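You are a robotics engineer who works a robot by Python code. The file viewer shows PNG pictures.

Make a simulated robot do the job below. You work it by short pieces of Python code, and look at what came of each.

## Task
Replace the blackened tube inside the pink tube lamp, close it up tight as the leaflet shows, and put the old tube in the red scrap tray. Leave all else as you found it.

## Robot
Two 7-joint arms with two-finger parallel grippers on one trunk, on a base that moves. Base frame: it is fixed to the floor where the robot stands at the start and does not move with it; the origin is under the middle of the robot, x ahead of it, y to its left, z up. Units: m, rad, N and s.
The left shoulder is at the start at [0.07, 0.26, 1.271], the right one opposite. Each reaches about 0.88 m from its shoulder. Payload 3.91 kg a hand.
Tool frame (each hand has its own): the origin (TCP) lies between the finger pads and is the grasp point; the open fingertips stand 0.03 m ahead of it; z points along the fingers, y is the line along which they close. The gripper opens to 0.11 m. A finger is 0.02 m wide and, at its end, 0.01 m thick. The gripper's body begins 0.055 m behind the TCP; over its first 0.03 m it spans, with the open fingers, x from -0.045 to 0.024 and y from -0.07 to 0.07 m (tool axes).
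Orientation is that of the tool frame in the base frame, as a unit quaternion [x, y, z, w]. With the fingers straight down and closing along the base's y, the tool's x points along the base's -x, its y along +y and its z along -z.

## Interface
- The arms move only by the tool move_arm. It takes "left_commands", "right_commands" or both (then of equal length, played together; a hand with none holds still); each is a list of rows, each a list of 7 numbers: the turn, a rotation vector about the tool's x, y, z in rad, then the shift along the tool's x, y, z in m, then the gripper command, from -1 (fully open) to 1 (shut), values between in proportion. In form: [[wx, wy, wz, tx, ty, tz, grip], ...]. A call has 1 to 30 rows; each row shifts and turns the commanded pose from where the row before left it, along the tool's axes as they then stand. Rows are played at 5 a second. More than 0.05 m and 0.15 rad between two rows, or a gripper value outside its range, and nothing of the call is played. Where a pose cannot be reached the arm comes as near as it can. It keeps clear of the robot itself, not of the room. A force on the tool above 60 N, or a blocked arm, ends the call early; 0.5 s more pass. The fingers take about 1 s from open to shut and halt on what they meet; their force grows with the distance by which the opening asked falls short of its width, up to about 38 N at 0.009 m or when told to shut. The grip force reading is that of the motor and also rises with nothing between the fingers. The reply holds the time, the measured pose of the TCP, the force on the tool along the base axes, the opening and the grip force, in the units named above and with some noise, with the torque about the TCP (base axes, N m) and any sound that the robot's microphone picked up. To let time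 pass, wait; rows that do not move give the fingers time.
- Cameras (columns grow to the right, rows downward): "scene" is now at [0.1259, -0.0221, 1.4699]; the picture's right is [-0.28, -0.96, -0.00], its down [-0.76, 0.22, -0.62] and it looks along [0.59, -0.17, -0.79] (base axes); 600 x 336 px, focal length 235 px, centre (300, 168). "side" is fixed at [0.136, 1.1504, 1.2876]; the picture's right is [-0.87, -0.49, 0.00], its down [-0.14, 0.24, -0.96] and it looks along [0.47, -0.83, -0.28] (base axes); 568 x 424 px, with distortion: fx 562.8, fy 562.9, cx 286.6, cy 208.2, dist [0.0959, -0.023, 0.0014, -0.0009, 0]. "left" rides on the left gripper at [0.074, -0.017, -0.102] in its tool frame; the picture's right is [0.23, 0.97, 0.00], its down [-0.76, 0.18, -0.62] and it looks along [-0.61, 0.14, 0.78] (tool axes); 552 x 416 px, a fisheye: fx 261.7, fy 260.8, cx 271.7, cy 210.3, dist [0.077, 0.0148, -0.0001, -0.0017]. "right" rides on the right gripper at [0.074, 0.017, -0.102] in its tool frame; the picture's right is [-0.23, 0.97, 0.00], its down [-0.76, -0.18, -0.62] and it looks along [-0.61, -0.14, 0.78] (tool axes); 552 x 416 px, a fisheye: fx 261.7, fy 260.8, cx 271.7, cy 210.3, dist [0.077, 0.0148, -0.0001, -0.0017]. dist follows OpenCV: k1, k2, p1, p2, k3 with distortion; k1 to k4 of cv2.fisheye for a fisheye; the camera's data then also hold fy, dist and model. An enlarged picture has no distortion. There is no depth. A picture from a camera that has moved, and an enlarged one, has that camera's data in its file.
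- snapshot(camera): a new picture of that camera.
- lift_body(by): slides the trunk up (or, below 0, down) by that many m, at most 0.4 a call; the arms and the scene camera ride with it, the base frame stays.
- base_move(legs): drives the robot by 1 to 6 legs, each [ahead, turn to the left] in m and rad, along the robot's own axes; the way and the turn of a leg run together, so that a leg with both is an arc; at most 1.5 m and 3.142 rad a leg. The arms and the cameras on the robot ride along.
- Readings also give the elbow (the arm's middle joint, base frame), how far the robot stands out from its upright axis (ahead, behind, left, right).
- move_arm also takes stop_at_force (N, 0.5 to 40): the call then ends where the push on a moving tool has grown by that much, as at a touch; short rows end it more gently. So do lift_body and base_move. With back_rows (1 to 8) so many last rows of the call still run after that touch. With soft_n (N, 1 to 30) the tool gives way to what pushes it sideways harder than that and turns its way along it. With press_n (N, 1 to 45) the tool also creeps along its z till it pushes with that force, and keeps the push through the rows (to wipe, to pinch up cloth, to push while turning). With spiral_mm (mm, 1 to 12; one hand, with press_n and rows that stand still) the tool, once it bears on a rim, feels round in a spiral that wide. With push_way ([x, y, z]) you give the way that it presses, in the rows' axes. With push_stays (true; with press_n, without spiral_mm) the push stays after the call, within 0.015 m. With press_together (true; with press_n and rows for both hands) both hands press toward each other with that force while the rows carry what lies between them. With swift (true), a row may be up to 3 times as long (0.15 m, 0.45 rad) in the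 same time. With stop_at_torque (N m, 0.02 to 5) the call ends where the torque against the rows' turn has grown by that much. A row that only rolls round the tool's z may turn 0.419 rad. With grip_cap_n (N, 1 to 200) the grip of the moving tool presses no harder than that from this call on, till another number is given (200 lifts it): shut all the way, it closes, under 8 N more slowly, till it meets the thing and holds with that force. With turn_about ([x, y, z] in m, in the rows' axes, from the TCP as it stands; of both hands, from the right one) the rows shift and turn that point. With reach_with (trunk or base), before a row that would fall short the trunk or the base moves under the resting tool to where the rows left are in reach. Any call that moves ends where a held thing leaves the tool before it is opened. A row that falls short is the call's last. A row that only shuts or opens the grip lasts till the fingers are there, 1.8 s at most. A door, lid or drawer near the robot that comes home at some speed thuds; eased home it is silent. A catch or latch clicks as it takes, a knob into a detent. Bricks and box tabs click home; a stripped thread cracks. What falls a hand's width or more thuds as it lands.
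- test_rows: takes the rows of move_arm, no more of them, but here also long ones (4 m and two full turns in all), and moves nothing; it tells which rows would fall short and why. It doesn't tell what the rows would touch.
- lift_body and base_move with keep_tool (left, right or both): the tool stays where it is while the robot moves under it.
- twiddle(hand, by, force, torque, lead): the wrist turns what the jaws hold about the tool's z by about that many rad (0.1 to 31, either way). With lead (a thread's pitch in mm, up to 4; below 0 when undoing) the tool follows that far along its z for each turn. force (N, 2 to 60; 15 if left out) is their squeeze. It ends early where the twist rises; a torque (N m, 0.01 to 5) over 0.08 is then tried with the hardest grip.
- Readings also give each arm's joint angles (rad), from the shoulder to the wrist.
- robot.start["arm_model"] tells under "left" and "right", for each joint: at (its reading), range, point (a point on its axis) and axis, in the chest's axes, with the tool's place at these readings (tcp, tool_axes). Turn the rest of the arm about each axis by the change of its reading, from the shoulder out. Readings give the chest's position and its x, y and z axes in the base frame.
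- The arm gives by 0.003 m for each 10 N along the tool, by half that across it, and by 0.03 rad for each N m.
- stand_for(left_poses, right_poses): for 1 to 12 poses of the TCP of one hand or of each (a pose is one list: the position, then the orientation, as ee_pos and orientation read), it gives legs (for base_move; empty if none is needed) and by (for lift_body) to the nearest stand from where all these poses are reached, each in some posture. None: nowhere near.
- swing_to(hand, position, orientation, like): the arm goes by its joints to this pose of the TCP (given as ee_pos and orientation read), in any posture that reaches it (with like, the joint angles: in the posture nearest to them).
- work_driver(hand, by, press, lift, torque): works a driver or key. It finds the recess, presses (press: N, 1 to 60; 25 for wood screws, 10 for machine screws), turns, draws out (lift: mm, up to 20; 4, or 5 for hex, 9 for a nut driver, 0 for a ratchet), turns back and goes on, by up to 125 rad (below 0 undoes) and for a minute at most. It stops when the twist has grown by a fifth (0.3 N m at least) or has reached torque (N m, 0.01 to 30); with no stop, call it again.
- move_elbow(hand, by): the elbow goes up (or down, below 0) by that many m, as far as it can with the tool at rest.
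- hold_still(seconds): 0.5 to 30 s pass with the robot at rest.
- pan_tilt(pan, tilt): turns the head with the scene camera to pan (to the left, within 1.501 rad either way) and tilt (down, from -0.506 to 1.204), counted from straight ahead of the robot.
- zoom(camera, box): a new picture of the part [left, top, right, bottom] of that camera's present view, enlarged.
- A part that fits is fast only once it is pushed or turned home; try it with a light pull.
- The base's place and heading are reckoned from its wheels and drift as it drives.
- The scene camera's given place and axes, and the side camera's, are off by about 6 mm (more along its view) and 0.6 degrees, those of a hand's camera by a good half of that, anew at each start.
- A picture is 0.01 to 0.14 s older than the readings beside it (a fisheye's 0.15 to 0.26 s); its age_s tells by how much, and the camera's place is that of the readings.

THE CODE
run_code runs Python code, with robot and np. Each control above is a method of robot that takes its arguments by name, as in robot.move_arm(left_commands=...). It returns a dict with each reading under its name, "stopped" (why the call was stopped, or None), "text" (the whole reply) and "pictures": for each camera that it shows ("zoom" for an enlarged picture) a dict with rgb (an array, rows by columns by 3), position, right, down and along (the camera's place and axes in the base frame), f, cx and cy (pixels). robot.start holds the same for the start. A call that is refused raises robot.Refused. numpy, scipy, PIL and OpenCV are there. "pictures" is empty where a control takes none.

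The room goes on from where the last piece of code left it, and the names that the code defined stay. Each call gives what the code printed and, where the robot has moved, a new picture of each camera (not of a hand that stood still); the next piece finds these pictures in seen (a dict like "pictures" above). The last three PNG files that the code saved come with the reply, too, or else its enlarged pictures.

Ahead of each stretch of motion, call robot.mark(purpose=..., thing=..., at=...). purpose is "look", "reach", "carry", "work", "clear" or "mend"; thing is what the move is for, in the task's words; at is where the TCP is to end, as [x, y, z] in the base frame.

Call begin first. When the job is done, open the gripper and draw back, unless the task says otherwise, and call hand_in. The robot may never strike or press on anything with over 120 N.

Request:
begin()

```text
The code runs in /workdir/runs/start0.
time: 0.0
left_ee_pos: [0.6137, 0.1229, 1.1072]
left_orientation: [0.0, 1.0, 0.0, 0.0]
left_ft_force: [-0.1, 0.0, 0.2]
left_wrist_torque: [0.01, -0.04, -0.02]
left_grip_width: 0.1097
left_grasp_force: 0.0
left_joint angles: [1.89, 0.14, -1.871, 1.178, -1.461, 0.389, 2.583]
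left_elbow: [0.4321, 0.2829, 1.3802]
right_ee_pos: [0.4275, -0.281, 1.0608]
right_orientation: [-0.002, 1.0, 0.001, -0.002]
right_ft_force: [-0.8, 0.3, 0.2]
right_wrist_torque: [0.03, 0.0, 0.0]
right_grip_width: 0.11
right_grasp_force: 0.1
right_joint angles: [1.859, 0.78, -1.756, 2.232, -1.459, 0.175, 3.011]
right_elbow: [0.3503, -0.5045, 1.3449]
trunk travel left (down, up): [-0.781, 0.159]
robot x, y, heading: [-0.0015, -0.0015, 0.002]
stands out: [0.665, 0.284, 0.362, 0.576]
chest position: [-0.0011, -0.0004, 1.2715]
chest axes: [[1.0, 0.0, -0.0002], [0.0, 1.0, 0.0001], [0.0002, -0.0001, 1.0]]
head pan, tilt: [-0.283, 0.908]
at 0 s; pictures: scene, right, left, side
```

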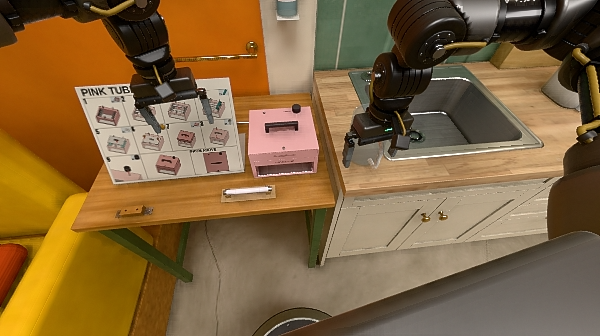

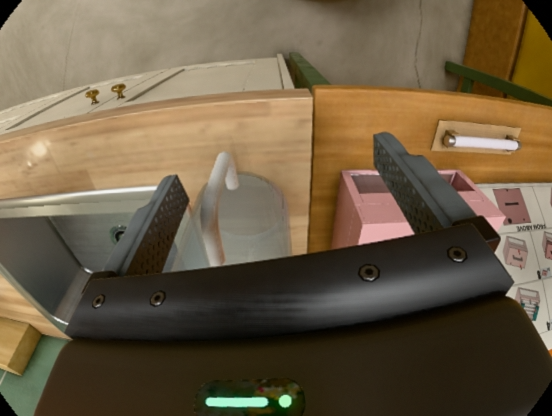

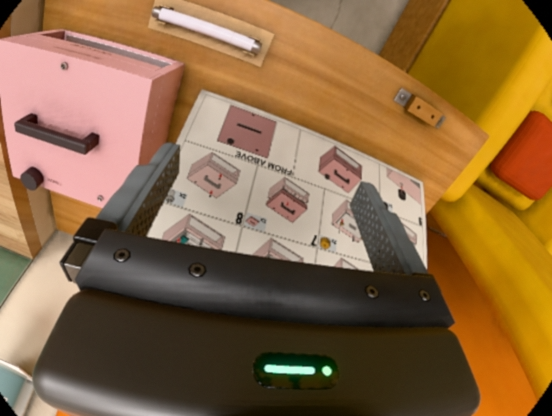

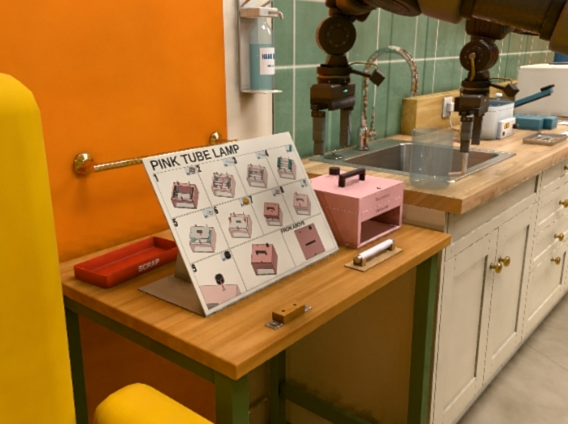

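```python
from PIL import Image
def Z(cam, box, name=None):
    r = robot.zoom(camera=cam, box=box)
    p = r['pictures']['zoom']
    if name: Image.fromarray(p['rgb']).save(name)
    return p
p=Z('side',[140,125,345,320],'a.png'); print(p['rgb'].shape, p['f'],p['cx'],p['cy'])
p=Z('scene',[70,75,250,190],'b.png')
p=Z('left',[150,80,440,290],'c.png')
print(robot.start.keys())
print(robot.start['arm_model'])
```

```text
(421, 568, 3) 1220.5 378.5 180.0
dict_keys(['stopped', 'text', 'time', 'left_ee_pos', 'left_orientation', 'left_ft_force', 'left_wrist_torque', 'left_grip_width', 'left_grasp_force', 'left_joint angles', 'left_elbow', 'right_ee_pos', 'right_orientation', 'right_ft_force', 'right_wrist_torque', 'right_grip_width', 'right_grasp_force', 'right_joint angles', 'right_elbow', 'trunk travel left (down, up)', 'robot x, y, heading', 'stands out', 'chest position', 'chest axes', 'head pan, tilt', 'pictures', 'arm_model'])
{'left': {'at': [1.88984, 0.1391, -1.87152, 1.17722, -1.45997, 0.38851, 2.58274], 'range': [[-1.15192, 2.96706], [-0.40143, 2.56563], [-2.56563, 2.56563], [0.03491, 2.51327], [-1.46608, 1.46608], [-2.00713, 2.00713], [-3.00197, 3.00197]], 'point': [[0.0697, 0.1879, 0.0001], [0.0697, 0.2603, 0.0001], [0.1765, 0.276, 0.0353], [0.4323, 0.2834, 0.1102], [0.5872, 0.1083, 0.0983], [0.6121, 0.1238, 0.0265], [0.6122, 0.1238, -0.0285]], 'axis': [[0.0, -1.0, 0.0001], [-0.3138, 0.0001, 0.9495], [-0.9403, -0.1387, -0.3108], [0.2608, 0.2933, -0.9198], [-0.7846, -0.4908, -0.3789], [-0.5303, 0.8478, -0.0002], [-0.0002, 0.0001, 1.0]], 'slides': [False, False, False, False, False, False, False], 'tcp': [0.6122, 0.1238, -0.1635], 'tool_axes': [[-1.0, -0.0001, -0.0002], [-0.0001, 1.0, -0.0001], [0.0002, -0.0001, -1.0]]}, 'right': {'at': [1.85843, 0.78103, -1.75493, 2.23263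, -1.45997, 0.17523, 3.00999], 'range': [[-1.15192, 2.96706], [-0.40143, 2.56563], [-2.56563, 2.56563], [0.03491, 2.51327], [-1.46608, 1.46608], [-2.00713, 2.00713], [-3.00197, 3.00197]], 'point': [[0.0697, -0.1876, 0.0001], [0.0697, -0.26, 0.0001], [0.1471, -0.3399, 0.023], [0.3496, -0.5047, 0.0771], [0.4138, -0.2804, 0.0575], [0.427, -0.282, -0.0189], [0.4269, -0.2819, -0.0739]], 'axis': [[0.0, -1.0, 0.0001], [0.2839, -0.0001, -0.9588], [0.681, -0.704, 0.2017], [-0.1555, 0.1302, 0.9792], [0.977, -0.1262, 0.1719], [0.1279, 0.9918, 0.0014], [-0.0023, 0.0017, -1.0]], 'slides': [False, False, False, False, False, False, False], 'tcp': [0.4266, -0.2817, -0.2089], 'tool_axes': [[-1.0, -0.0035, 0.0023], [-0.0035, 1.0, 0.0017], [-0.0023, 0.0017, -1.0]]}}
at 0 s; pictures: a.png, b.png, c.png
```

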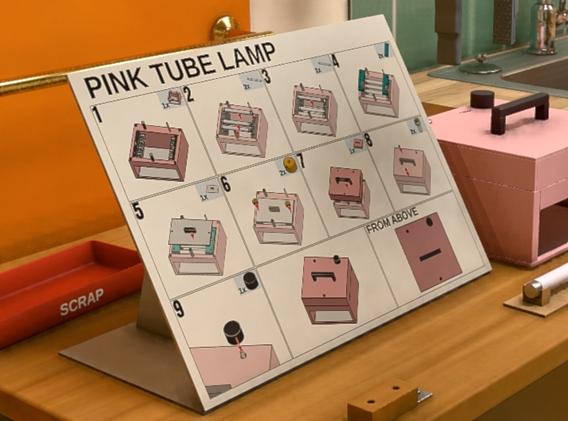

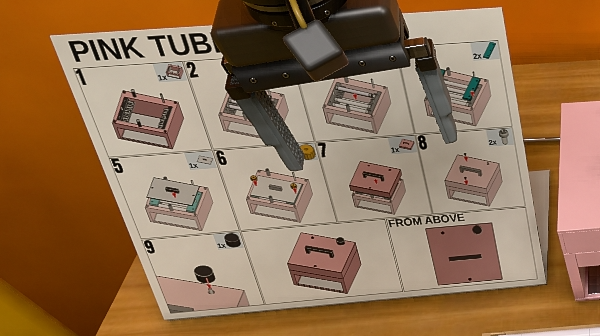

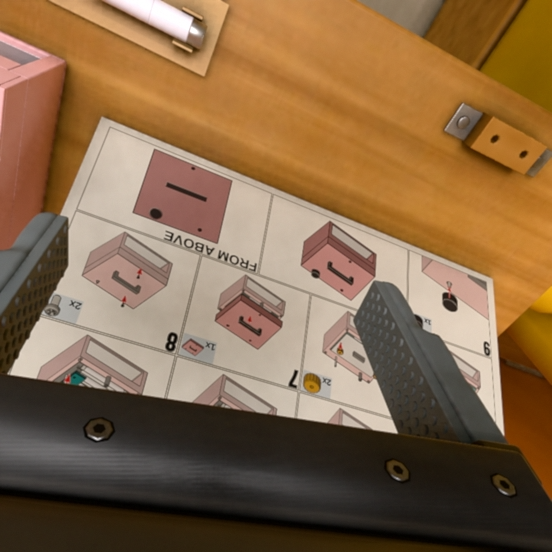

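```python
def ZZ(cam, boxes, name, cols=2):
    ims=[Z(cam,b)['rgb'] for b in boxes]
    h=max(i.shape[0] for i in ims); w=max(i.shape[1] for i in ims)
    rows=(len(ims)+cols-1)//cols
    M=np.zeros((rows*h,cols*w,3),np.uint8)
    for k,i in enumerate(ims):
        M[(k//cols)*h:(k//cols)*h+i.shape[0],(k%cols)*w:(k%cols)*w+i.shape[1]]=i
    Image.fromarray(M).save(name)
ZZ('side',[[150,160,215,215],[200,155,260,205],[235,148,285,198],[262,142,312,192]],'a.png')
ZZ('side',[[170,205,235,260],[210,195,270,245],[248,185,298,235],[275,180,325,230]],'b.png')
ZZ('side',[[185,248,250,315],[228,230,298,290],[280,218,340,270],[305,160,405,255]],'c.png')
```

```text
at 0 s; pictures: a.png, b.png, c.png
```

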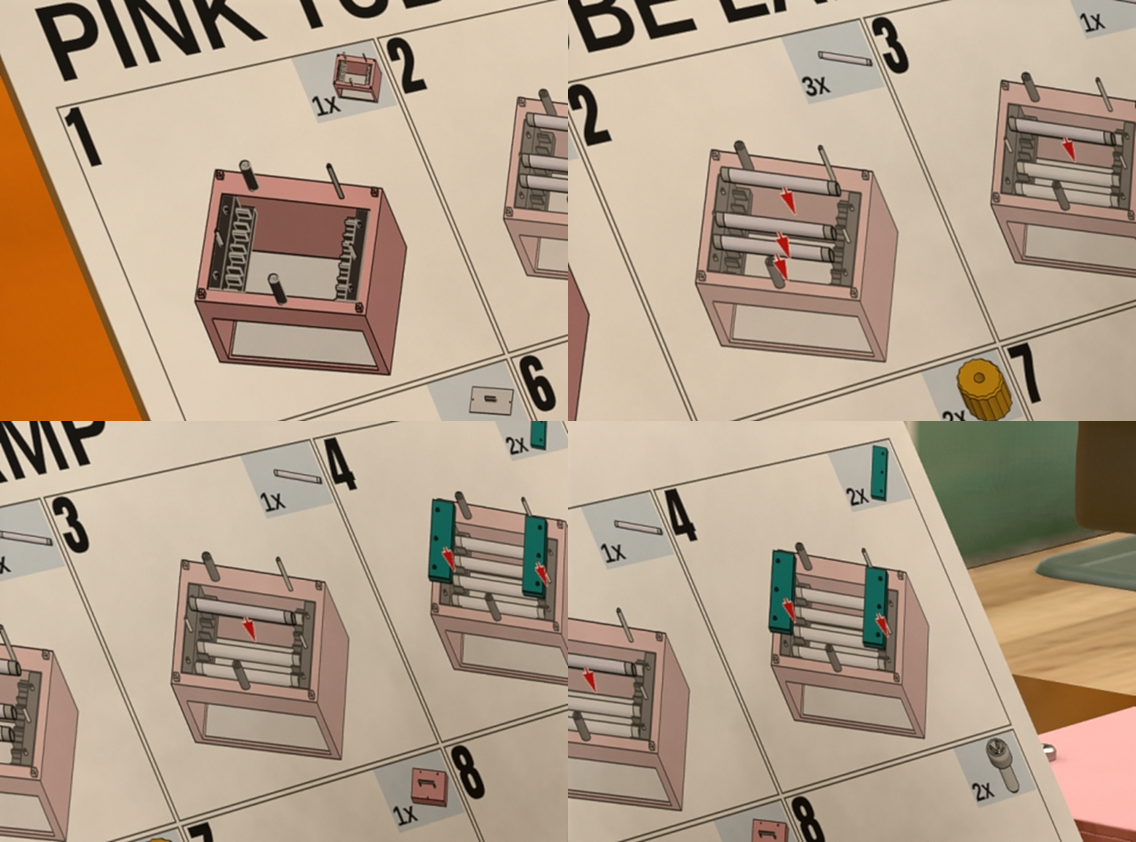

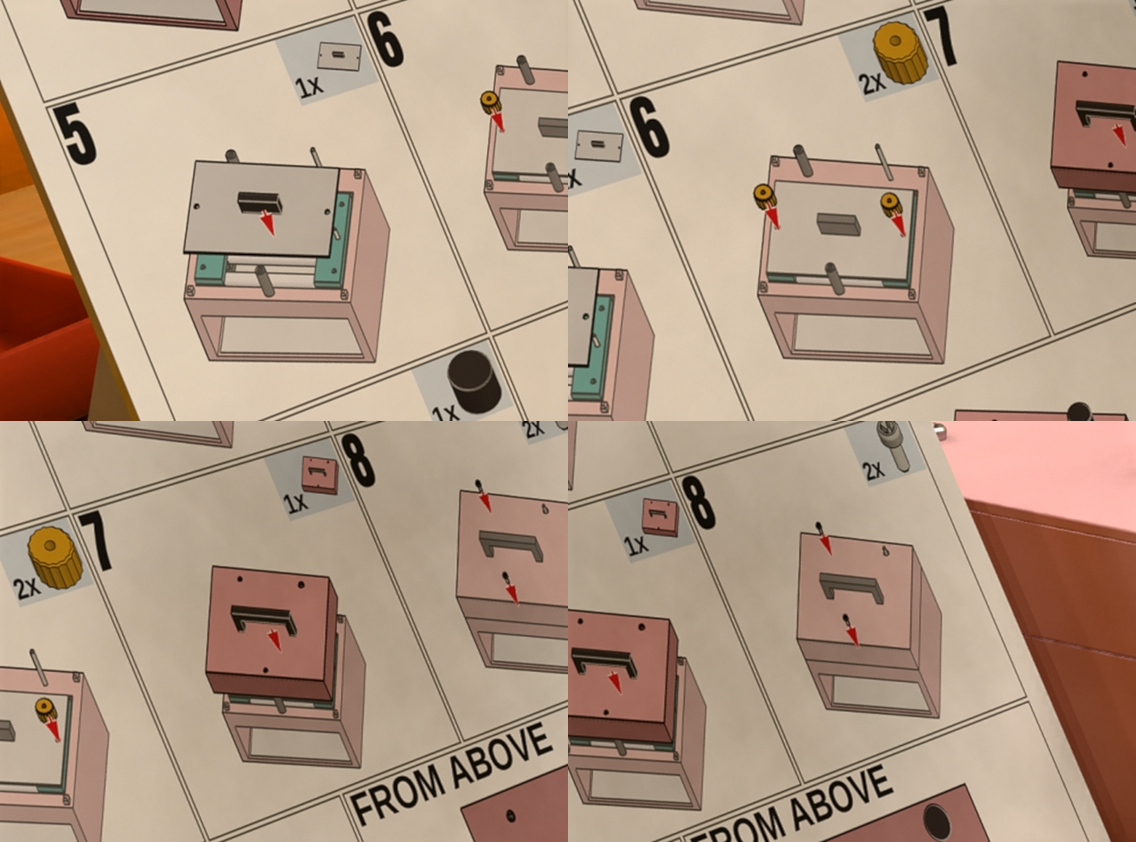

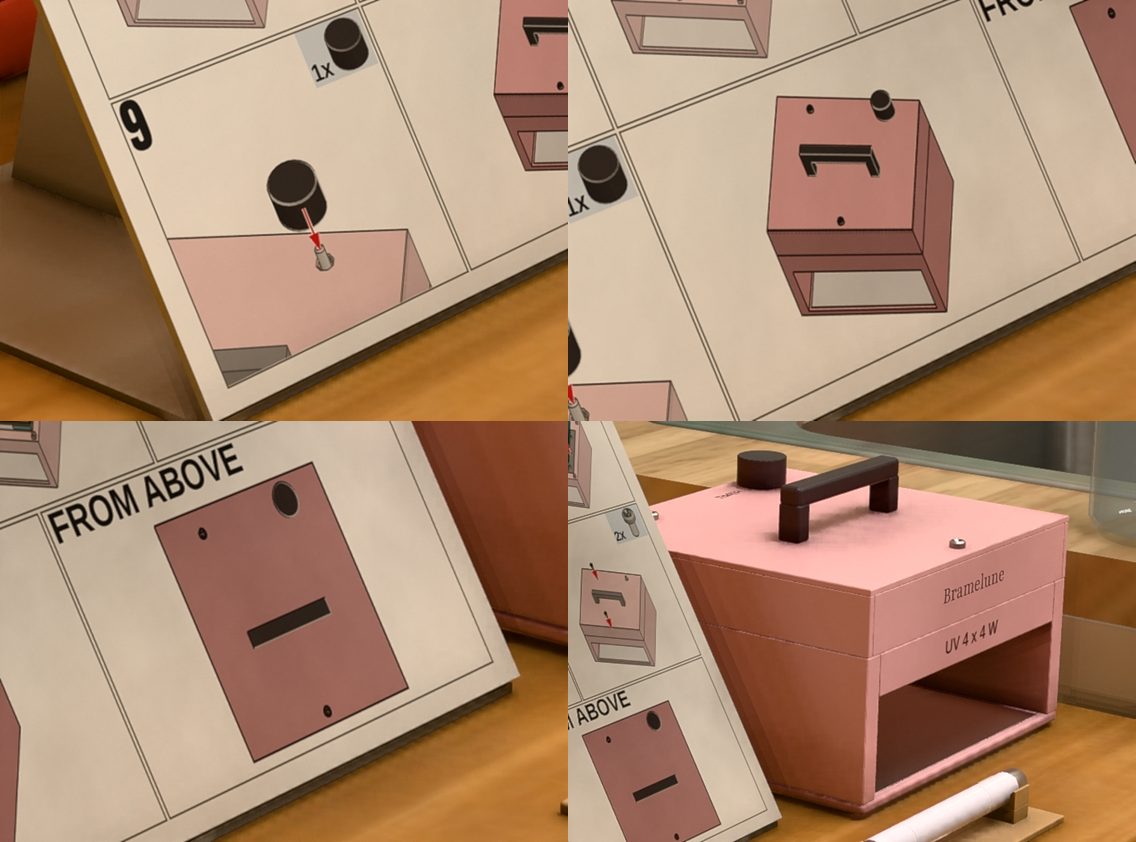

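```python
ZZ('scene',[[215,90,335,200],[200,105,270,145],[90,180,200,240],[205,170,295,220]],'a.png')
ZZ('side',[[60,225,200,320],[240,280,340,350],[330,225,420,285],[420,60,568,200]],'b.png')
ZZ('left',[[0,10,200,220],[360,60,480,150],[130,0,290,80],[0,200,150,400]],'c.png')
```

```text
at 0 s; pictures: a.png, b.png, c.png
```

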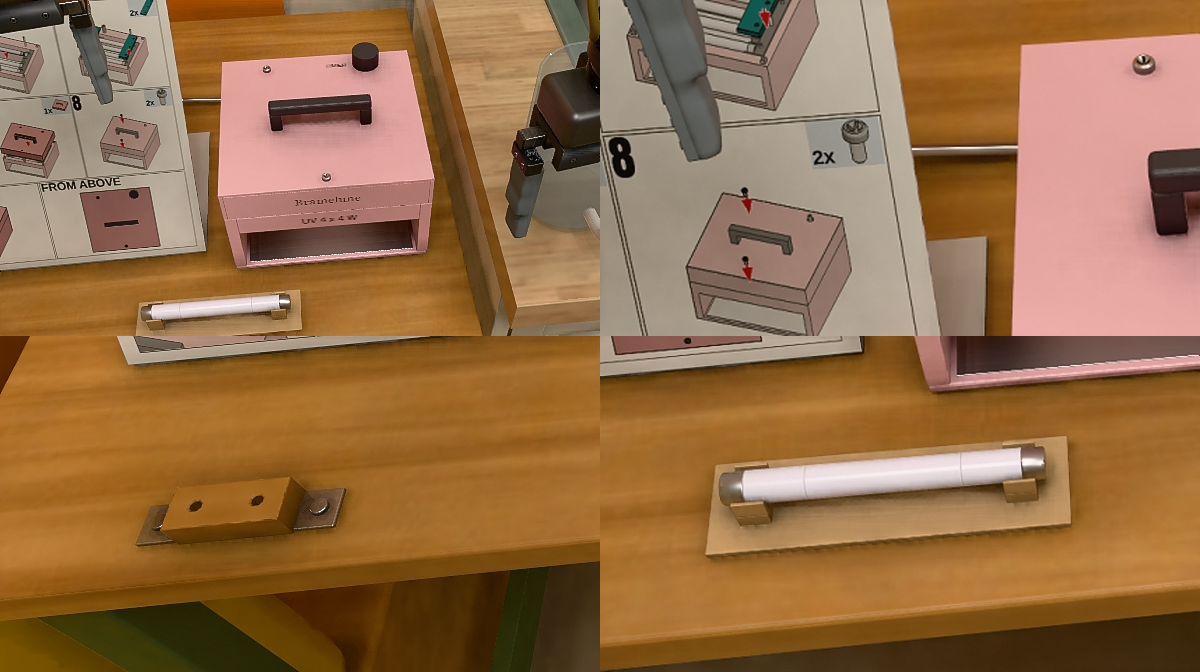

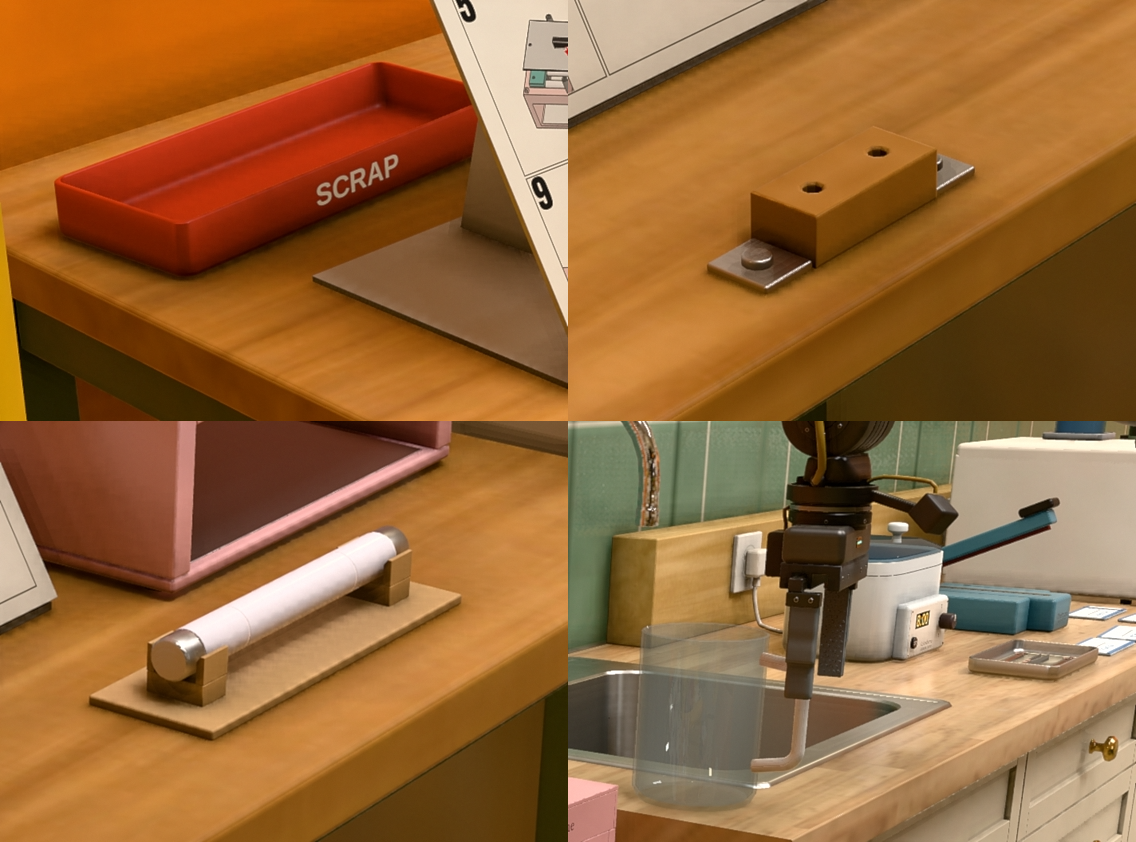

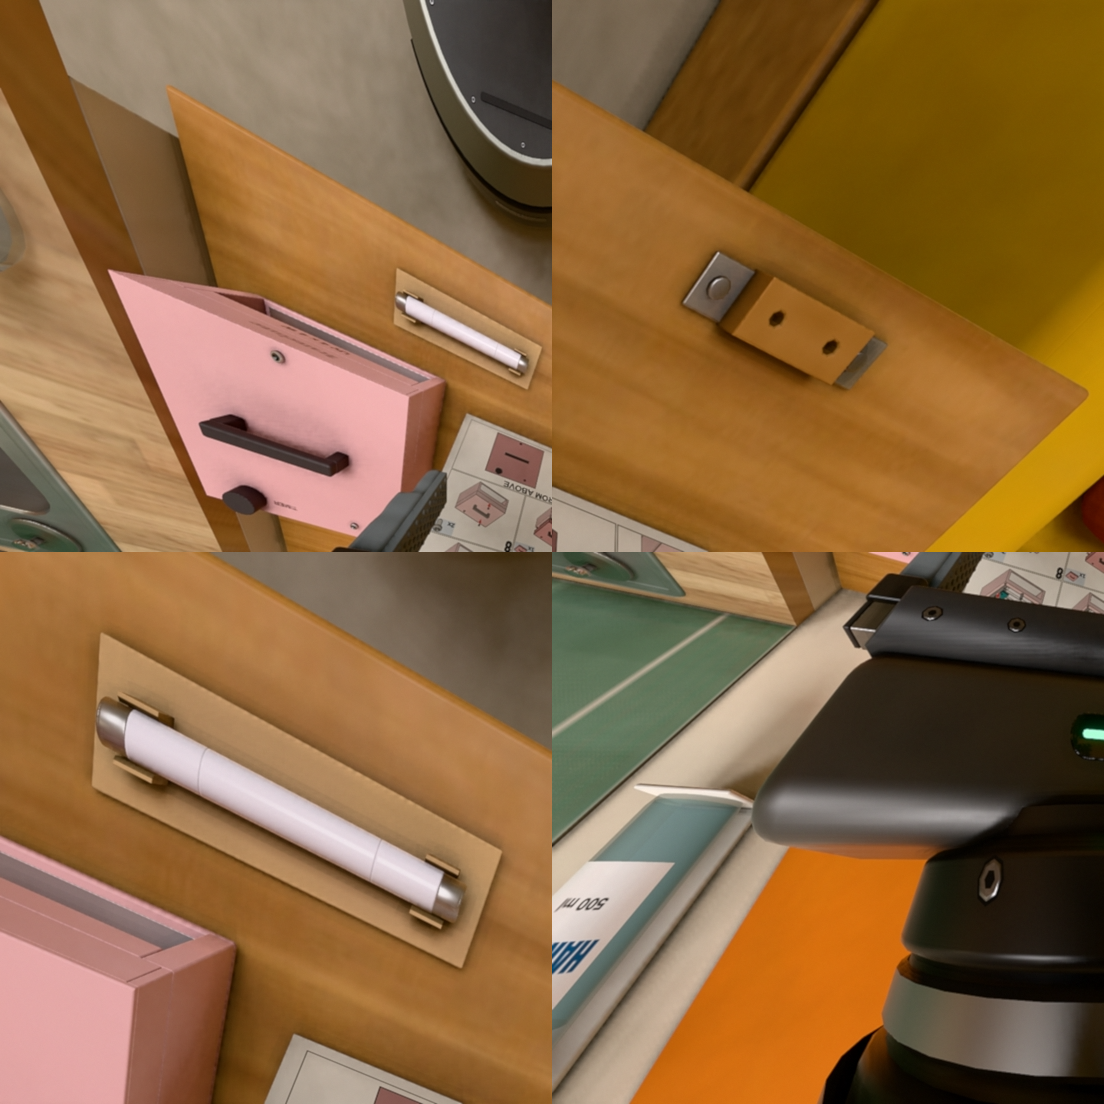

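```python
import cv2
from scipy.spatial.transform import Rotation as Rot
P0=robot.start['pictures']
for k,v in P0.items():
    print(k,{a:(b if a!='rgb' else b.shape) for a,b in v.items()})
print(Z('side',[330,225,420,285]).keys())
print({a:b for a,b in Z('side',[330,225,420,285]).items() if a!='rgb'})
```

```text
scene {'position': array([ 0.1259, -0.0221,  1.4699]), 'right': array([-2.787e-01, -9.604e-01, -1.000e-04]), 'down': array([-0.7569,  0.2197, -0.6156]), 'along': array([ 0.5912, -0.1715, -0.7881]), 'f': 234.9, 'cx': 300.0, 'cy': 168.0, 'age_s': 0.116, 'rgb': (336, 600, 3)}
right {'position': array([ 0.3538, -0.2643,  1.1615]), 'right': array([2.235e-01, 9.747e-01, 3.000e-04]), 'down': array([ 0.7634, -0.1753,  0.6218]), 'along': array([ 0.6061, -0.1388, -0.7832]), 'f': 261.7, 'cx': 271.7, 'cy': 210.3, 'fy': 260.8, 'dist': array([ 0.077 ,  0.0148, -0.0001, -0.0017]), 'model': 'fisheye', 'age_s': 0.183, 'rgb': (416, 552, 3)}
left {'position': array([0.5364, 0.1072, 1.2082]), 'right': array([-2.268e-01,  9.739e-01, -3.000e-04]), 'down': array([0.7608, 0.1773, 0.6243]), 'along': array([ 0.6081,  0.1414, -0.7813]), 'f': 261.7, 'cx': 271.7, 'cy': 210.3, 'fy': 260.8, 'dist': array([ 0.077 ,  0.0148, -0.0001, -0.0017]), 'model': 'fisheye', 'age_s': 0.188, 'rgb': (416, 552, 3)}
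side {'position': array([0.136 , 1.1504, 1.2876]), 'right': array([-0.8699, -0.4933,  0.    ]), 'down': array([-0.1388,  0.2448, -0.9596]), 'along': array([ 0.4733, -0.8347, -0.2814]), 'f': 562.8, 'cx': 286.6, 'cy': 208.2, 'fy': 562.9, 'dist': array([ 0.0959, -0.023 ,  0.0014, -0.0009,  0.    ]), 'model': 'radial', 'age_s': 0.119, 'rgb': (424, 568, 3)}
dict_keys(['position', 'right', 'down', 'along', 'f', 'cx', 'cy', 'age_s', 'rgb'])
{'position': array([0.136 , 1.1504, 1.2876]), 'right': array([-0.8699, -0.4933,  0.    ]), 'down': array([-0.1388,  0.2448, -0.9596]), 'along': array([ 0.4733, -0.8347, -0.2814]), 'f': 3575.3, 'cx': -275.4, 'cy': -85.8, 'age_s': 0.119}
at 0 s; pictures: 029_zoom.png, 030_zoom.png
```

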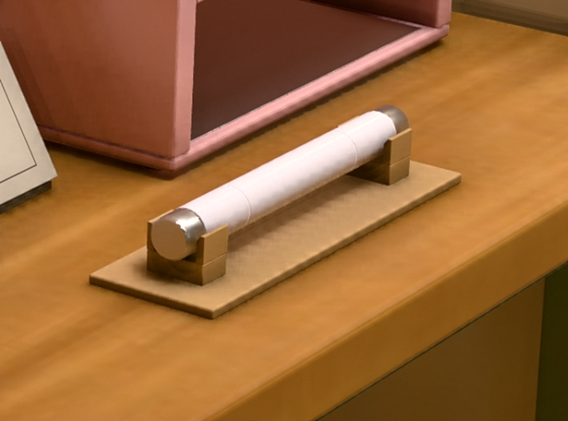

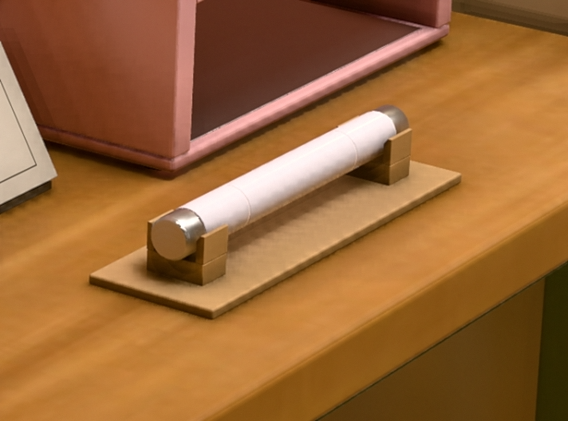

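```python
def ray(p,u,v):
    f=p['f']; fy=p.get('fy',f)
    if 'dist' in p and p.get('model')=='fisheye':
        K=np.array([[f,0,p['cx']],[0,fy,p['cy']],[0,0,1.]])
        x,y=cv2.fisheye.undistortPoints(np.array([[[u,v]]],float),K,np.array(p['dist'],float))[0,0]
    elif 'dist' in p:
        K=np.array([[f,0,p['cx']],[0,fy,p['cy']],[0,0,1.]])
        x,y=cv2.undistortPoints(np.array([[[u,v]]],float),K,np.array(p['dist'],float))[0,0]
    else:
        x=(u-p['cx'])/f; y=(v-p['cy'])/fy
    d=x*np.array(p['right'])+y*np.array(p['down'])+np.array(p['along'])
    return np.array(p['position'],float), d/np.linalg.norm(d)
def proj(p,X):
    d=np.array(X,float)-p['position']
    c=np.array([d@p['right'],d@p['down'],d@p['along']])
    f=p['f']; fy=p.get('fy',f)
    K=np.array([[f,0,p['cx']],[0,fy,p['cy']],[0,0,1.]])
    if p.get('model')=='fisheye':
        return cv2.fisheye.projectPoints(c.reshape(1,1,3),np.zeros(3),np.zeros(3),K,np.array(p['dist'],float))[0][0,0]
    if 'dist' in p:
        return cv2.projectPoints(c.reshape(1,1,3),np.zeros(3),np.zeros(3),K,np.array(p['dist'],float))[0][0,0]
    return np.array([p['cx']+f*c[0]/c[2],p['cy']+fy*c[1]/c[2]])
def onz(p,u,v,z):
    o,d=ray(p,u,v); return o+d*(z-o[2])/d[2]
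def tri(*rs):
    A=np.zeros((3,3));b=np.zeros(3)
    for o,d in rs:
        M=np.eye(3)-np.outer(d,d);A+=M;b+=M@o
    X=np.linalg.solve(A,b)
    return X,[round(float(np.linalg.norm(np.cross(X-o,d))),4) for o,d in rs]
np.set_printoptions(precision=4,suppress=True)
zs1=Z('scene',[235,95,335,190],'a.png')
zd1=Z('side',[305,160,410,255],'b.png')
zl1=Z('left',[0,10,200,220],'c.png')
```

```text
at 0 s; pictures: a.png, b.png, c.png
```

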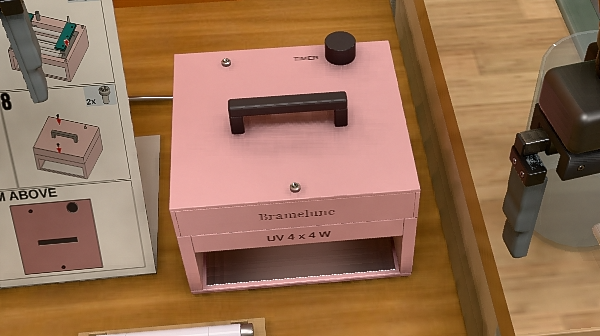

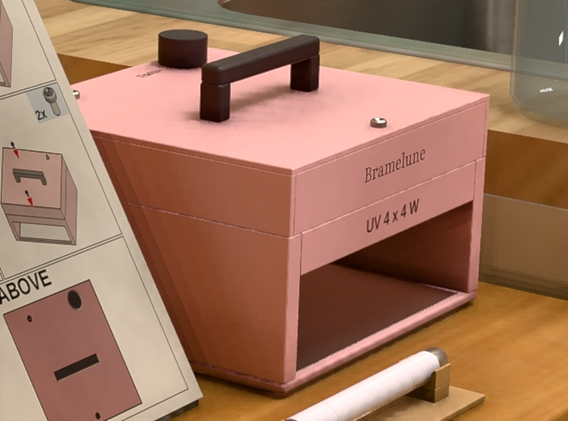

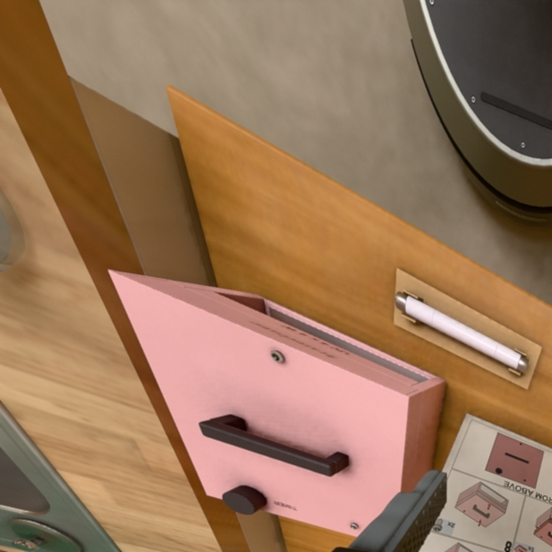

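```python
def T(*a): 
    X,e=tri(*[ray(p,u,v) for p,u,v in a]); return X,e
print('front screw',T((zs1,295,187),(zd1,378,122),(zl1,277,356)))
print('rear screw',T((zs1,226,62),(zd1,76,94),(zl1,354,525)))
print('lid FL top',T((zs1,170,209),(zd1,294,170),(zl1,409,396)))
print('lid FR top',T((zs1,420,189),(zd1,489,95),(zl1,108,269)))
print('knob top',T((zs1,340,40),(zd1,183,34),(zl1,238,500)))
print('FL bottom',T((zs1,192,293),(zd1,287,392),(zl1,445,380)))
print('handle L top',T((zs1,229,103),(zd1,210,66),(zl1,333,468)))
print('handle R top',T((zs1,347,96),(zd1,313,37),(zl1,201,428)))
S=P0['scene'];D=P0['side'];Lc=P0['left'];Rc=P0['right']
print('table FL',T((S,72,230),(D,236,365),(Lc,489,134)))
print('table FR',T((S,335,203),(D,451,235),(Rc,314,87)))
print('block',T((S,131,209),(D,289,310),(Lc,425,110)))
print('tube L',T((S,225,193),(D,358,261),(Lc,256,46)))
print('tube R',T((S,271,189),(D,392,243),(Lc,159,14)))
```

```text
front screw (array([ 0.5966, -0.106 ,  0.9525]), [0.0042, 0.0031, 0.0045])
rear screw (array([ 0.7679, -0.0803,  0.9547]), [0.0063, 0.0031, 0.0048])
lid FL top (array([ 0.6025, -0.0012,  0.951 ]), [0.0042, 0.0035, 0.0034])
lid FR top (array([ 0.5682, -0.2081,  0.9486]), [0.0042, 0.0037, 0.0051])
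knob top (array([ 0.7507, -0.189 ,  0.9691]), [0.0068, 0.0017, 0.0066])
FL bottom (array([ 0.6033, -0.0023,  0.8306]), [0.0038, 0.0047, 0.0024])
handle L top (array([ 0.6785, -0.0678,  0.9819]), [0.0069, 0.0015, 0.0069])
handle R top (array([ 0.6625, -0.1706,  0.9801]), [0.0051, 0.0038, 0.0057])
table FL (array([0.575 , 0.5312, 0.8199]), [0.0051, 0.0002, 0.005])
table FR (array([ 0.4405, -0.2277,  0.8232]), [0.0059, 0.0019, 0.0066])
block (array([0.581 , 0.3629, 0.8395]), [0.0087, 0.0046, 0.0051])
tube L (array([0.563 , 0.0933, 0.841 ]), [0.0039, 0.0042, 0.0007])
tube R (array([ 0.5388, -0.0443,  0.8407]), [0.0039, 0.0062, 0.006])
at 0 s; pictures: none, as the robot has not moved
```

```python
for uv in [(238,122),(249,122),(232,97),(310,92),(238,131),(246,131)]:
    print(uv,onz(S,*uv,0.825))
for uv in [(76,283),(105,289),(178,258),(152,247),(140,289),(205,316),(340,252),(62,283)]:
    print('side',uv,onz(D,*uv,0.822))
ZZ('scene',[[225,110,265,135],[220,60,330,125],[330,50,600,200],[0,0,200,120]],'a.png')
ZZ('right',[[300,80,552,300],[150,130,330,280]],'b.png')
ZZ('side',[[60,120,240,260],[280,120,420,220]],'c.png')
```

```text
(238, 122) [0.9113 0.0155 0.825 ]
(249, 122) [ 0.8987 -0.0279  0.825 ]
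(232, 97) [1.0907 0.0209 0.825 ]
(310, 92) [ 1.0285 -0.3325  0.825 ]
(238, 131) [0.8575 0.0221 0.825 ]
(246, 131) [ 0.8486 -0.0084  0.825 ]
side (76, 283) [1.0238 0.4397 0.822 ]
side (105, 289) [0.9514 0.4332 0.822 ]
side (178, 258) [0.9354 0.236  0.822 ]
side (152, 247) [1.0355 0.2103 0.822 ]
side (140, 289) [0.8917 0.4009 0.822 ]
side (205, 316) [0.7102 0.4308 0.822 ]
side (340, 252) [0.6332 0.0223 0.822 ]
side (62, 283) [1.0481 0.4527 0.822 ]
at 0 s; pictures: a.png, b.png, c.png
```

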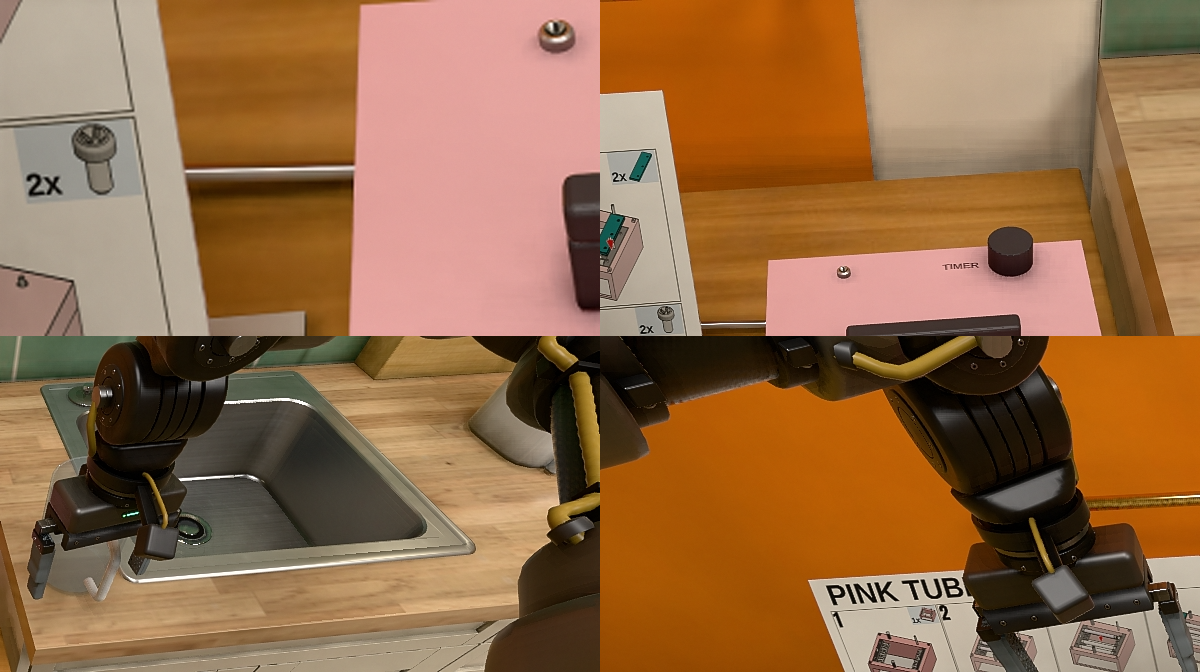

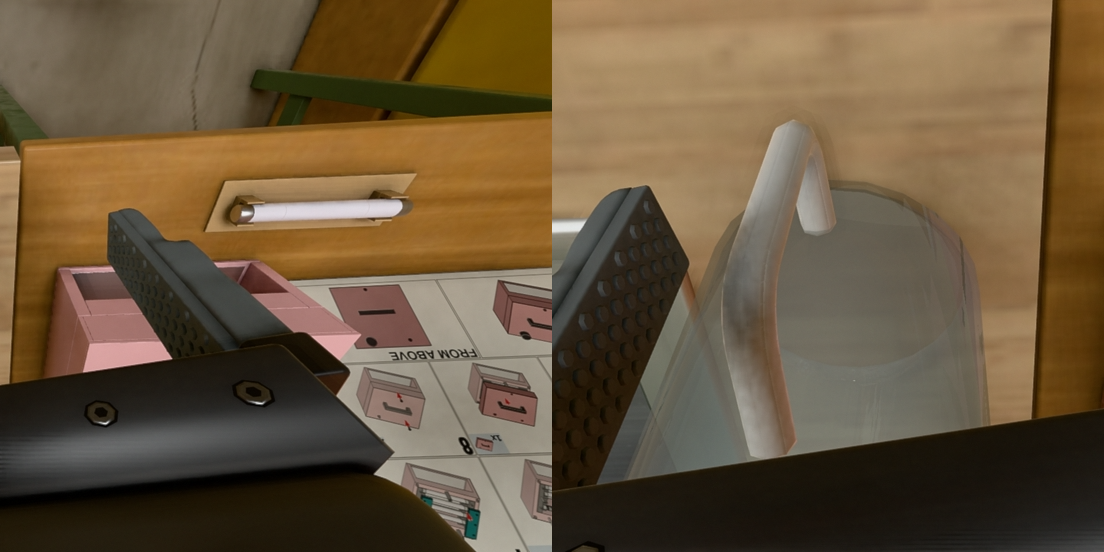

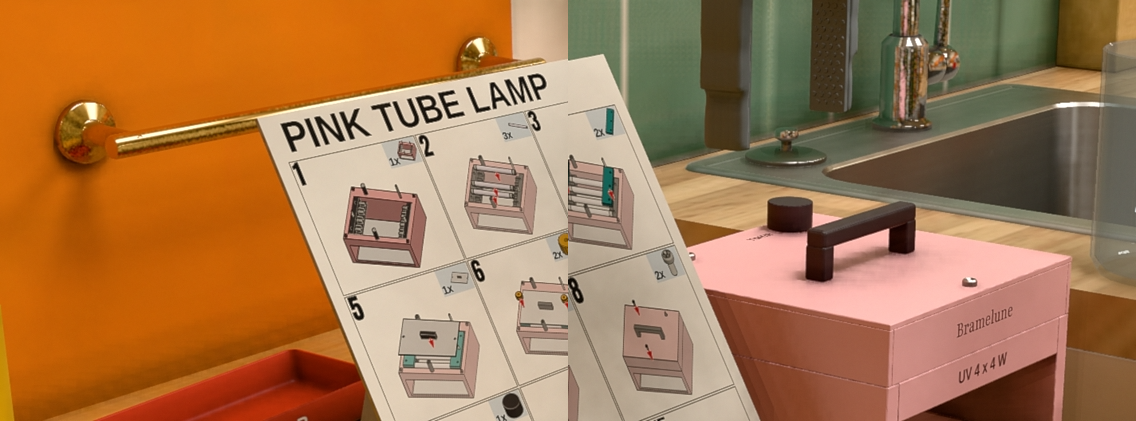

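```python
print('leaf TL',T((S,74,87),(D,142,158)))
print('leaf TR',T((S,229,77),(D,289,132)))
print('leaf BL',T((S,113,184),(D,205,316),(Lc,425,180)))
print('leaf BR',T((S,244,171),(D,340,250),(Lc,203,90)))
print('counter FL',T((S,346,191),(D,461,202),(Rc,312,97)))
print('rail R',T((S,252,47),(D,215,139)))
print('jug handle top',T((D,463,141),(Rc,224,152)))
print('jug',onz(D,432,186,0.90),onz(D,432,133,1.03))
print('base front',onz(S,295,307,0.25),onz(S,295,307,0.35))
print('legs',onz(S,188,280,0),onz(S,312,266,0))
def Q(yaw,tilt=0):
    return (Rot.from_euler('z',yaw)*Rot.from_euler('y',-tilt)*Rot.from_quat([0,1,0,0]))
def pose(p,R): return list(map(float,p))+list(map(float,R.as_quat()))
y0=np.radians(-10)
print(robot.stand_for(left_poses=[pose([0.768,-0.08,1.12],Q(y0)),pose([0.597,-0.106,1.12],Q(y0)),pose([0.58,0.363,1.0],Q(y0)),pose([0.92,0.1,0.84],Q(y0))],right_poses=[pose([0.75,-0.19,0.96],Q(y0))])['text'])
```

```text
leaf TL (array([0.8497, 0.4155, 1.0936]), [0.0039, 0.0039])
leaf TR (array([0.7842, 0.0003, 1.091 ]), [0.0047, 0.0047])
leaf BL (array([0.7025, 0.4404, 0.8304]), [0.0077, 0.002, 0.0064])
leaf BR (array([0.6371, 0.0277, 0.8322]), [0.0065, 0.0067, 0.003])
counter FL (array([ 0.4272, -0.2423,  0.9084]), [0.005, 0.0021, 0.0045])
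rail R (array([ 1.0768, -0.1037,  1.0347]), [0.0035, 0.0035])
jug handle top (array([ 0.4281, -0.2999,  1.0412]), [0.022, 0.022])
jug [ 0.542  -0.3942  0.9   ] [ 0.5852 -0.5121  1.03  ]
base front [ 0.2839 -0.0444  0.25  ] [ 0.2709 -0.0426  0.35  ]
legs [0.6195 0.5095 0.    ] [ 0.4933 -0.2034  0.    ]
legs: [[0.225, 0.0], [0.0, -0.262]]
by: -0.2
at 0 s; pictures: scene, side
```

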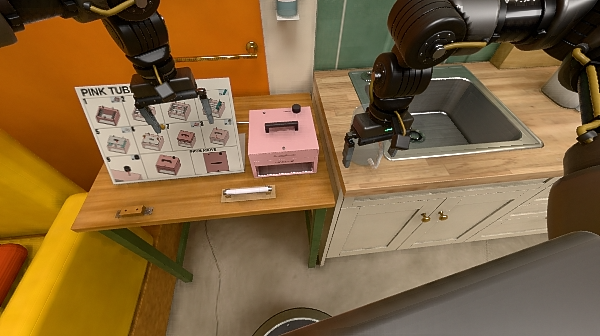

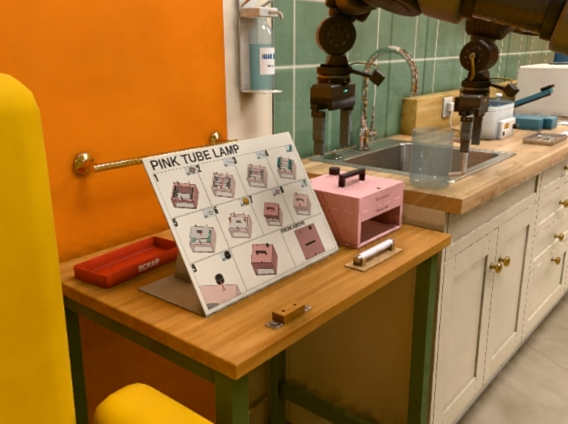

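```python
zb=Z('scene',[170,190,390,336],'a.png')
zl2=Z('left',[180,0,400,60],'b.png')
zd2=Z('side',[200,280,480,424],'c.png')
print(zl2['f'],zl2['cx'],zl2['cy'])
```

```text
517.0 224.8 707.5
at 0 s; pictures: a.png, b.png, c.png
```

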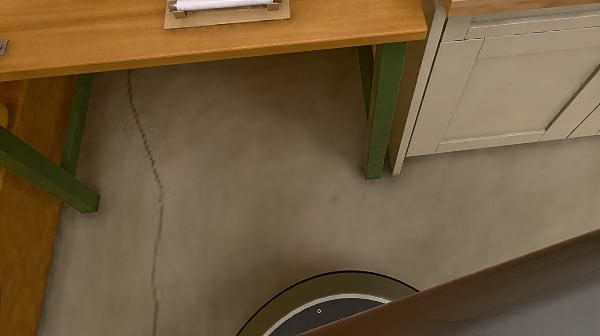

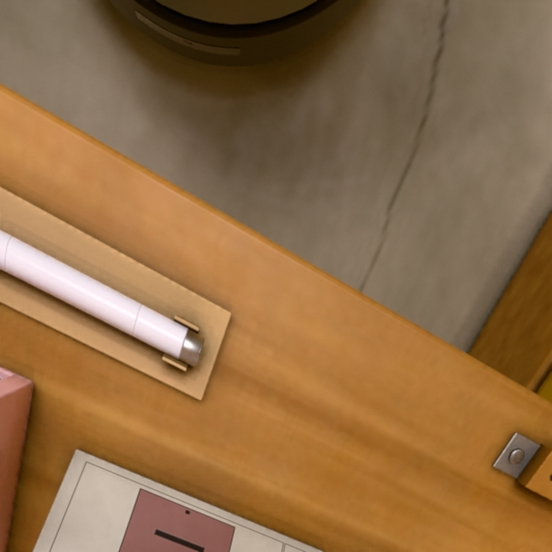

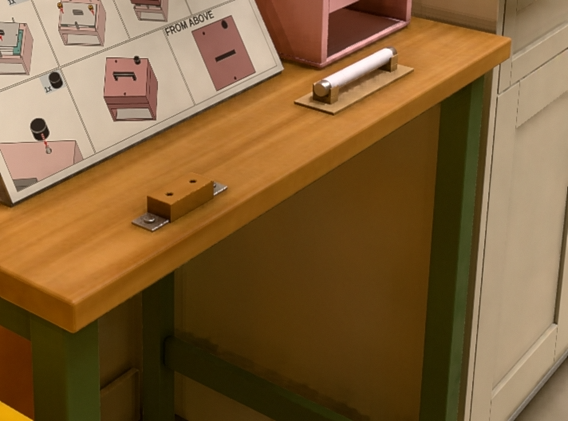

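```python
from scipy.optimize import least_squares
AM=robot.start['arm_model']
def fk(hand,q):
    m=AM[hand]; R=np.eye(3); t=np.zeros(3); pts=[]
    for i in range(7):
        p=np.array(m['point'][i]); a=np.array(m['axis'][i]); a=a/np.linalg.norm(a)
        pts.append(R@p+t)
        Ri=Rot.from_rotvec(a*(q[i]-m['at'][i])).as_matrix()
        t=t+R@(p-Ri@p); R=R@Ri
    return R@np.array(m['tcp'])+t, R@np.array(m['tool_axes']).T, np.array(pts)
print(fk('left',robot.start['left_joint angles'])[:2])
def ik(hand,p,Rm,n=8,q0=None,margin=0.03,seed=0):
    m=AM[hand]; lo=np.array(m['range'])[:,0]+margin; hi=np.array(m['range'])[:,1]-margin
    rng=np.random.default_rng(seed); out=[]
    for k in range(n):
        s=np.clip(np.array(m['at'] if q0 is None else q0)+(rng.normal(size=7)*0.6 if k else 0),lo+1e-3,hi-1e-3)
        def f(q):
            a,b,_=fk(hand,q); return np.r_[a-p,0.2*Rot.from_matrix(b@Rm.T).as_rotvec()]
        r=least_squares(f,s,bounds=(lo,hi),max_nfev=60)
        if np.linalg.norm(r.fun)<1e-3: out.append(r.x)
    return out
c,s=np.cos(y0),np.sin(y0)
def W(u,v,z=None):
    p=np.array([c*u-s*v,s*u+c*v]); return p if z is None else np.r_[p,z]
def UV(p): return np.array([c*p[0]+s*p[1],-s*p[0]+c*p[1],p[2]])
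import time
t0=time.time()
tasks={'L rear screw':('left',(0.77,0.055,1.11)),'L front screw':('left',(0.606,0.0,1.11)),'L block':('left',(0.51,0.46,1.0)),'L driver':('left',(0.89,0.22,0.85)),'L tray':('left',(0.92,0.5,0.86)),'R driver':('right',(0.89,0.05,0.85)),'R knob':('right',(0.772,-0.055,0.97)),'R front':('right',(0.53,-0.08,0.84)),'R frontL':('right',(0.54,0.3,0.84))}
for (ur,vr) in [(0.25,0.12)]:
  for h in [1.07,1.17,1.27,1.37]:
    res={}
    for k,(hand,p) in tasks.items():
        res[k]=len(ik(hand,np.array(p)-[ur,vr,h],Q(0).as_matrix(),n=4))
    print(ur,vr,h,res)
print(time.time()-t0)
```

```text
(array([ 0.6119,  0.1241, -0.1633]), array([[-1.    , -0.0007, -0.0007],
       [-0.0007,  1.    , -0.0001],
       [ 0.0007, -0.0001, -1.    ]]))
0.25 0.12 1.07 {'L rear screw': 4, 'L front screw': 0, 'L block': 0, 'L driver': 0, 'L tray': 1, 'R driver': 2, 'R knob': 2, 'R front': 0, 'R frontL': 0}
0.25 0.12 1.17 {'L rear screw': 2, 'L front screw': 0, 'L block': 0, 'L driver': 0, 'L tray': 2, 'R driver': 3, 'R knob': 2, 'R front': 0, 'R frontL': 0}
0.25 0.12 1.27 {'L rear screw': 0, 'L front screw': 0, 'L block': 0, 'L driver': 1, 'L tray': 3, 'R driver': 3, 'R knob': 4, 'R front': 0, 'R frontL': 0}
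0.25 0.12 1.37 {'L rear screw': 4, 'L front screw': 0, 'L block': 0, 'L driver': 0, 'L tray': 0, 'R driver': 0, 'R knob': 2, 'R front': 0, 'R frontL': 1}
58.71271586418152
at 0 s; pictures: none, as the robot has not moved
```

```python
def rodr(a,th):
    K=np.array([[0,-a[2],a[1]],[a[2],0,-a[0]],[-a[1],a[0],0]]); return np.eye(3)+np.sin(th)*K+(1-np.cos(th))*K@K
_M={}
for h in AM:
    m=AM[h]; ax=np.array(m['axis']); ax/=np.linalg.norm(ax,axis=1)[:,None]
    _M[h]=(np.array(m['point']),ax,np.array(m['at']),np.array(m['range']),np.array(m['tcp']),np.array(m['tool_axes']).T)
def fk(hand,q,jac=False):
    P,A,at,rg,tcp,TA=_M[hand]; R=np.eye(3); t=np.zeros(3); pts=[];axs=[]
    for i in range(7):
        pts.append(R@P[i]+t); axs.append(R@A[i])
        Ri=rodr(A[i],q[i]-at[i]); t=t+R@(P[i]-Ri@P[i]); R=R@Ri
    p=R@tcp+t; pts=np.array(pts); axs=np.array(axs)
    if jac: return p,R@TA,pts,np.vstack([np.cross(axs,p-pts).T,axs.T])
    return p,R@TA,pts
def ik1(hand,p,Rm,q,margin=0.03,free7=False,it=60):
    rg=_M[hand][3]; lo=rg[:,0]+margin; hi=rg[:,1]-margin
    if free7: lo=lo.copy();hi=hi.copy();lo[6]=-20;hi[6]=20
    q=np.clip(np.array(q,float),lo,hi)
    for k in range(it):
        a,b,pts,J=fk(hand,q,True)
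        e=np.r_[p-a,0.25*Rot.from_matrix(Rm@b.T).as_rotvec()]
        if np.linalg.norm(e)<3e-4: return q
        J=J*np.array([1,1,1,.25,.25,.25])[:,None]
        act=np.ones(7,bool)
        for _ in range(3):
            Ja=J*act; dq=Ja.T@np.linalg.solve(Ja@Ja.T+1e-4*np.eye(6),e)
            bad=((q<=lo+1e-9)&(dq<0))|((q>=hi-1e-9)&(dq>0))
            if not bad.any(): break
            act&=~bad
        n=np.abs(dq).max()
        if n>0.4: dq*=0.4/n
        q=np.clip(q+dq,lo,hi)
    return None
def ik(hand,p,Rm,n=8,q0=None,free7=False,seed=0,sd=0.6):
    rng=np.random.default_rng(seed); out=[]
    for k in range(n):
        s0=np.array(AM[hand]['at'] if q0 is None else q0)+(rng.normal(size=7)*sd if k else 0)
        q=ik1(hand,np.array(p,float),Rm,s0,free7=free7)
        if q is not None:
            if free7: q[6]=(q[6]+np.pi)%(2*np.pi)-np.pi
            out.append(q)
    return out
t0=time.time()
for (ur,vr) in [(0.22,0.10)]:
  for h in [1.17,1.27,1.37]:
    print(ur,vr,h)
    for k,(hand,p) in tasks.items():
        o=ik(hand,np.array(p)-[ur,vr,h],Q(0).as_matrix(),n=5,free7=True)
        print('  ',k,len(o),[ (np.round(q[4],2),np.round(q[6],2),np.round(fk(hand,q)[2][3][2]+h,2)) for q in o[:3]].__repr__().replace('np.float64',''))
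print(time.time()-t0)
```

```text
0.22 0.1 1.17
   L rear screw 5 [((-1.42), (2.78), (1.36)), ((-1.42), (2.78), (1.36)), ((-1.3), (2.86), (1.37))]
   L front screw 5 [((-1.43), (-2.86), (1.38)), ((-1.44), (-2.86), (1.37)), ((-1.16), (-2.77), (1.41))]
   L block 0 []
   L driver 5 [((-1.24), (2.34), (1.16)), ((-1.18), (2.41), (1.17)), ((-0.88), (2.69), (1.2))]
   L tray 0 []
   R driver 5 [((-1.11), (2.48), (1.14)), ((-1.13), (2.45), (1.13)), ((-1.1), (2.5), (1.14))]
   R knob 5 [((-1.44), (2.82), (1.26)), ((-1.43), (2.82), (1.26)), ((-1.17), (2.9), (1.31))]
   R front 0 []
   R frontL 0 []
0.22 0.1 1.27
   L rear screw 5 [((-1.43), (2.87), (1.39)), ((-1.38), (2.9), (1.39)), ((-1.09), (3.07), (1.43))]
   L front screw 5 [((-1.43), (-2.78), (1.39)), ((-1.44), (-2.78), (1.39)), ((-1.01), (-2.65), (1.46))]
   L block 0 []
   L driver 5 [((-1.0), (2.41), (1.17)), ((-0.99), (2.42), (1.18)), ((-0.85), (2.6), (1.2))]
   L tray 0 []
   R driver 0 []
   R knob 5 [((-1.34), (2.8), (1.29)), ((-1.38), (2.78), (1.28)), ((-1.09), (2.89), (1.34))]
   R front 5 [((-1.33), (-2.86), (1.16)), ((-1.42), (-2.86), (1.14)), ((-0.77), (-2.85), (1.26))]
   R frontL 0 []
0.22 0.1 1.37
   L rear screw 5 [((-1.36), (2.89), (1.41)), ((-1.29), (2.93), (1.42)), ((-0.96), (3.13), (1.47))]
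   L front screw 5 [((-1.42), (-2.79), (1.41)), ((-1.39), (-2.79), (1.41)), ((-0.89), (-2.63), (1.5))]
   L block 5 [((-1.3), (2.9), (1.33)), ((-1.41), (2.91), (1.31)), ((-0.92), (2.85), (1.4))]
   L driver 0 []
   L tray 0 []
   R driver 0 []
   R knob 5 [((-1.22), (2.69), (1.32)), ((-1.29), (2.66), (1.3)), ((-0.93), (2.84), (1.37))]
   R front 5 [((-1.14), (3.04), (1.19)), ((-1.28), (3.0), (1.16)), ((-0.75), (-3.1), (1.26))]
   R frontL 0 []
7.052122592926025
at 0 s; pictures: none, as the robot has not moved
```

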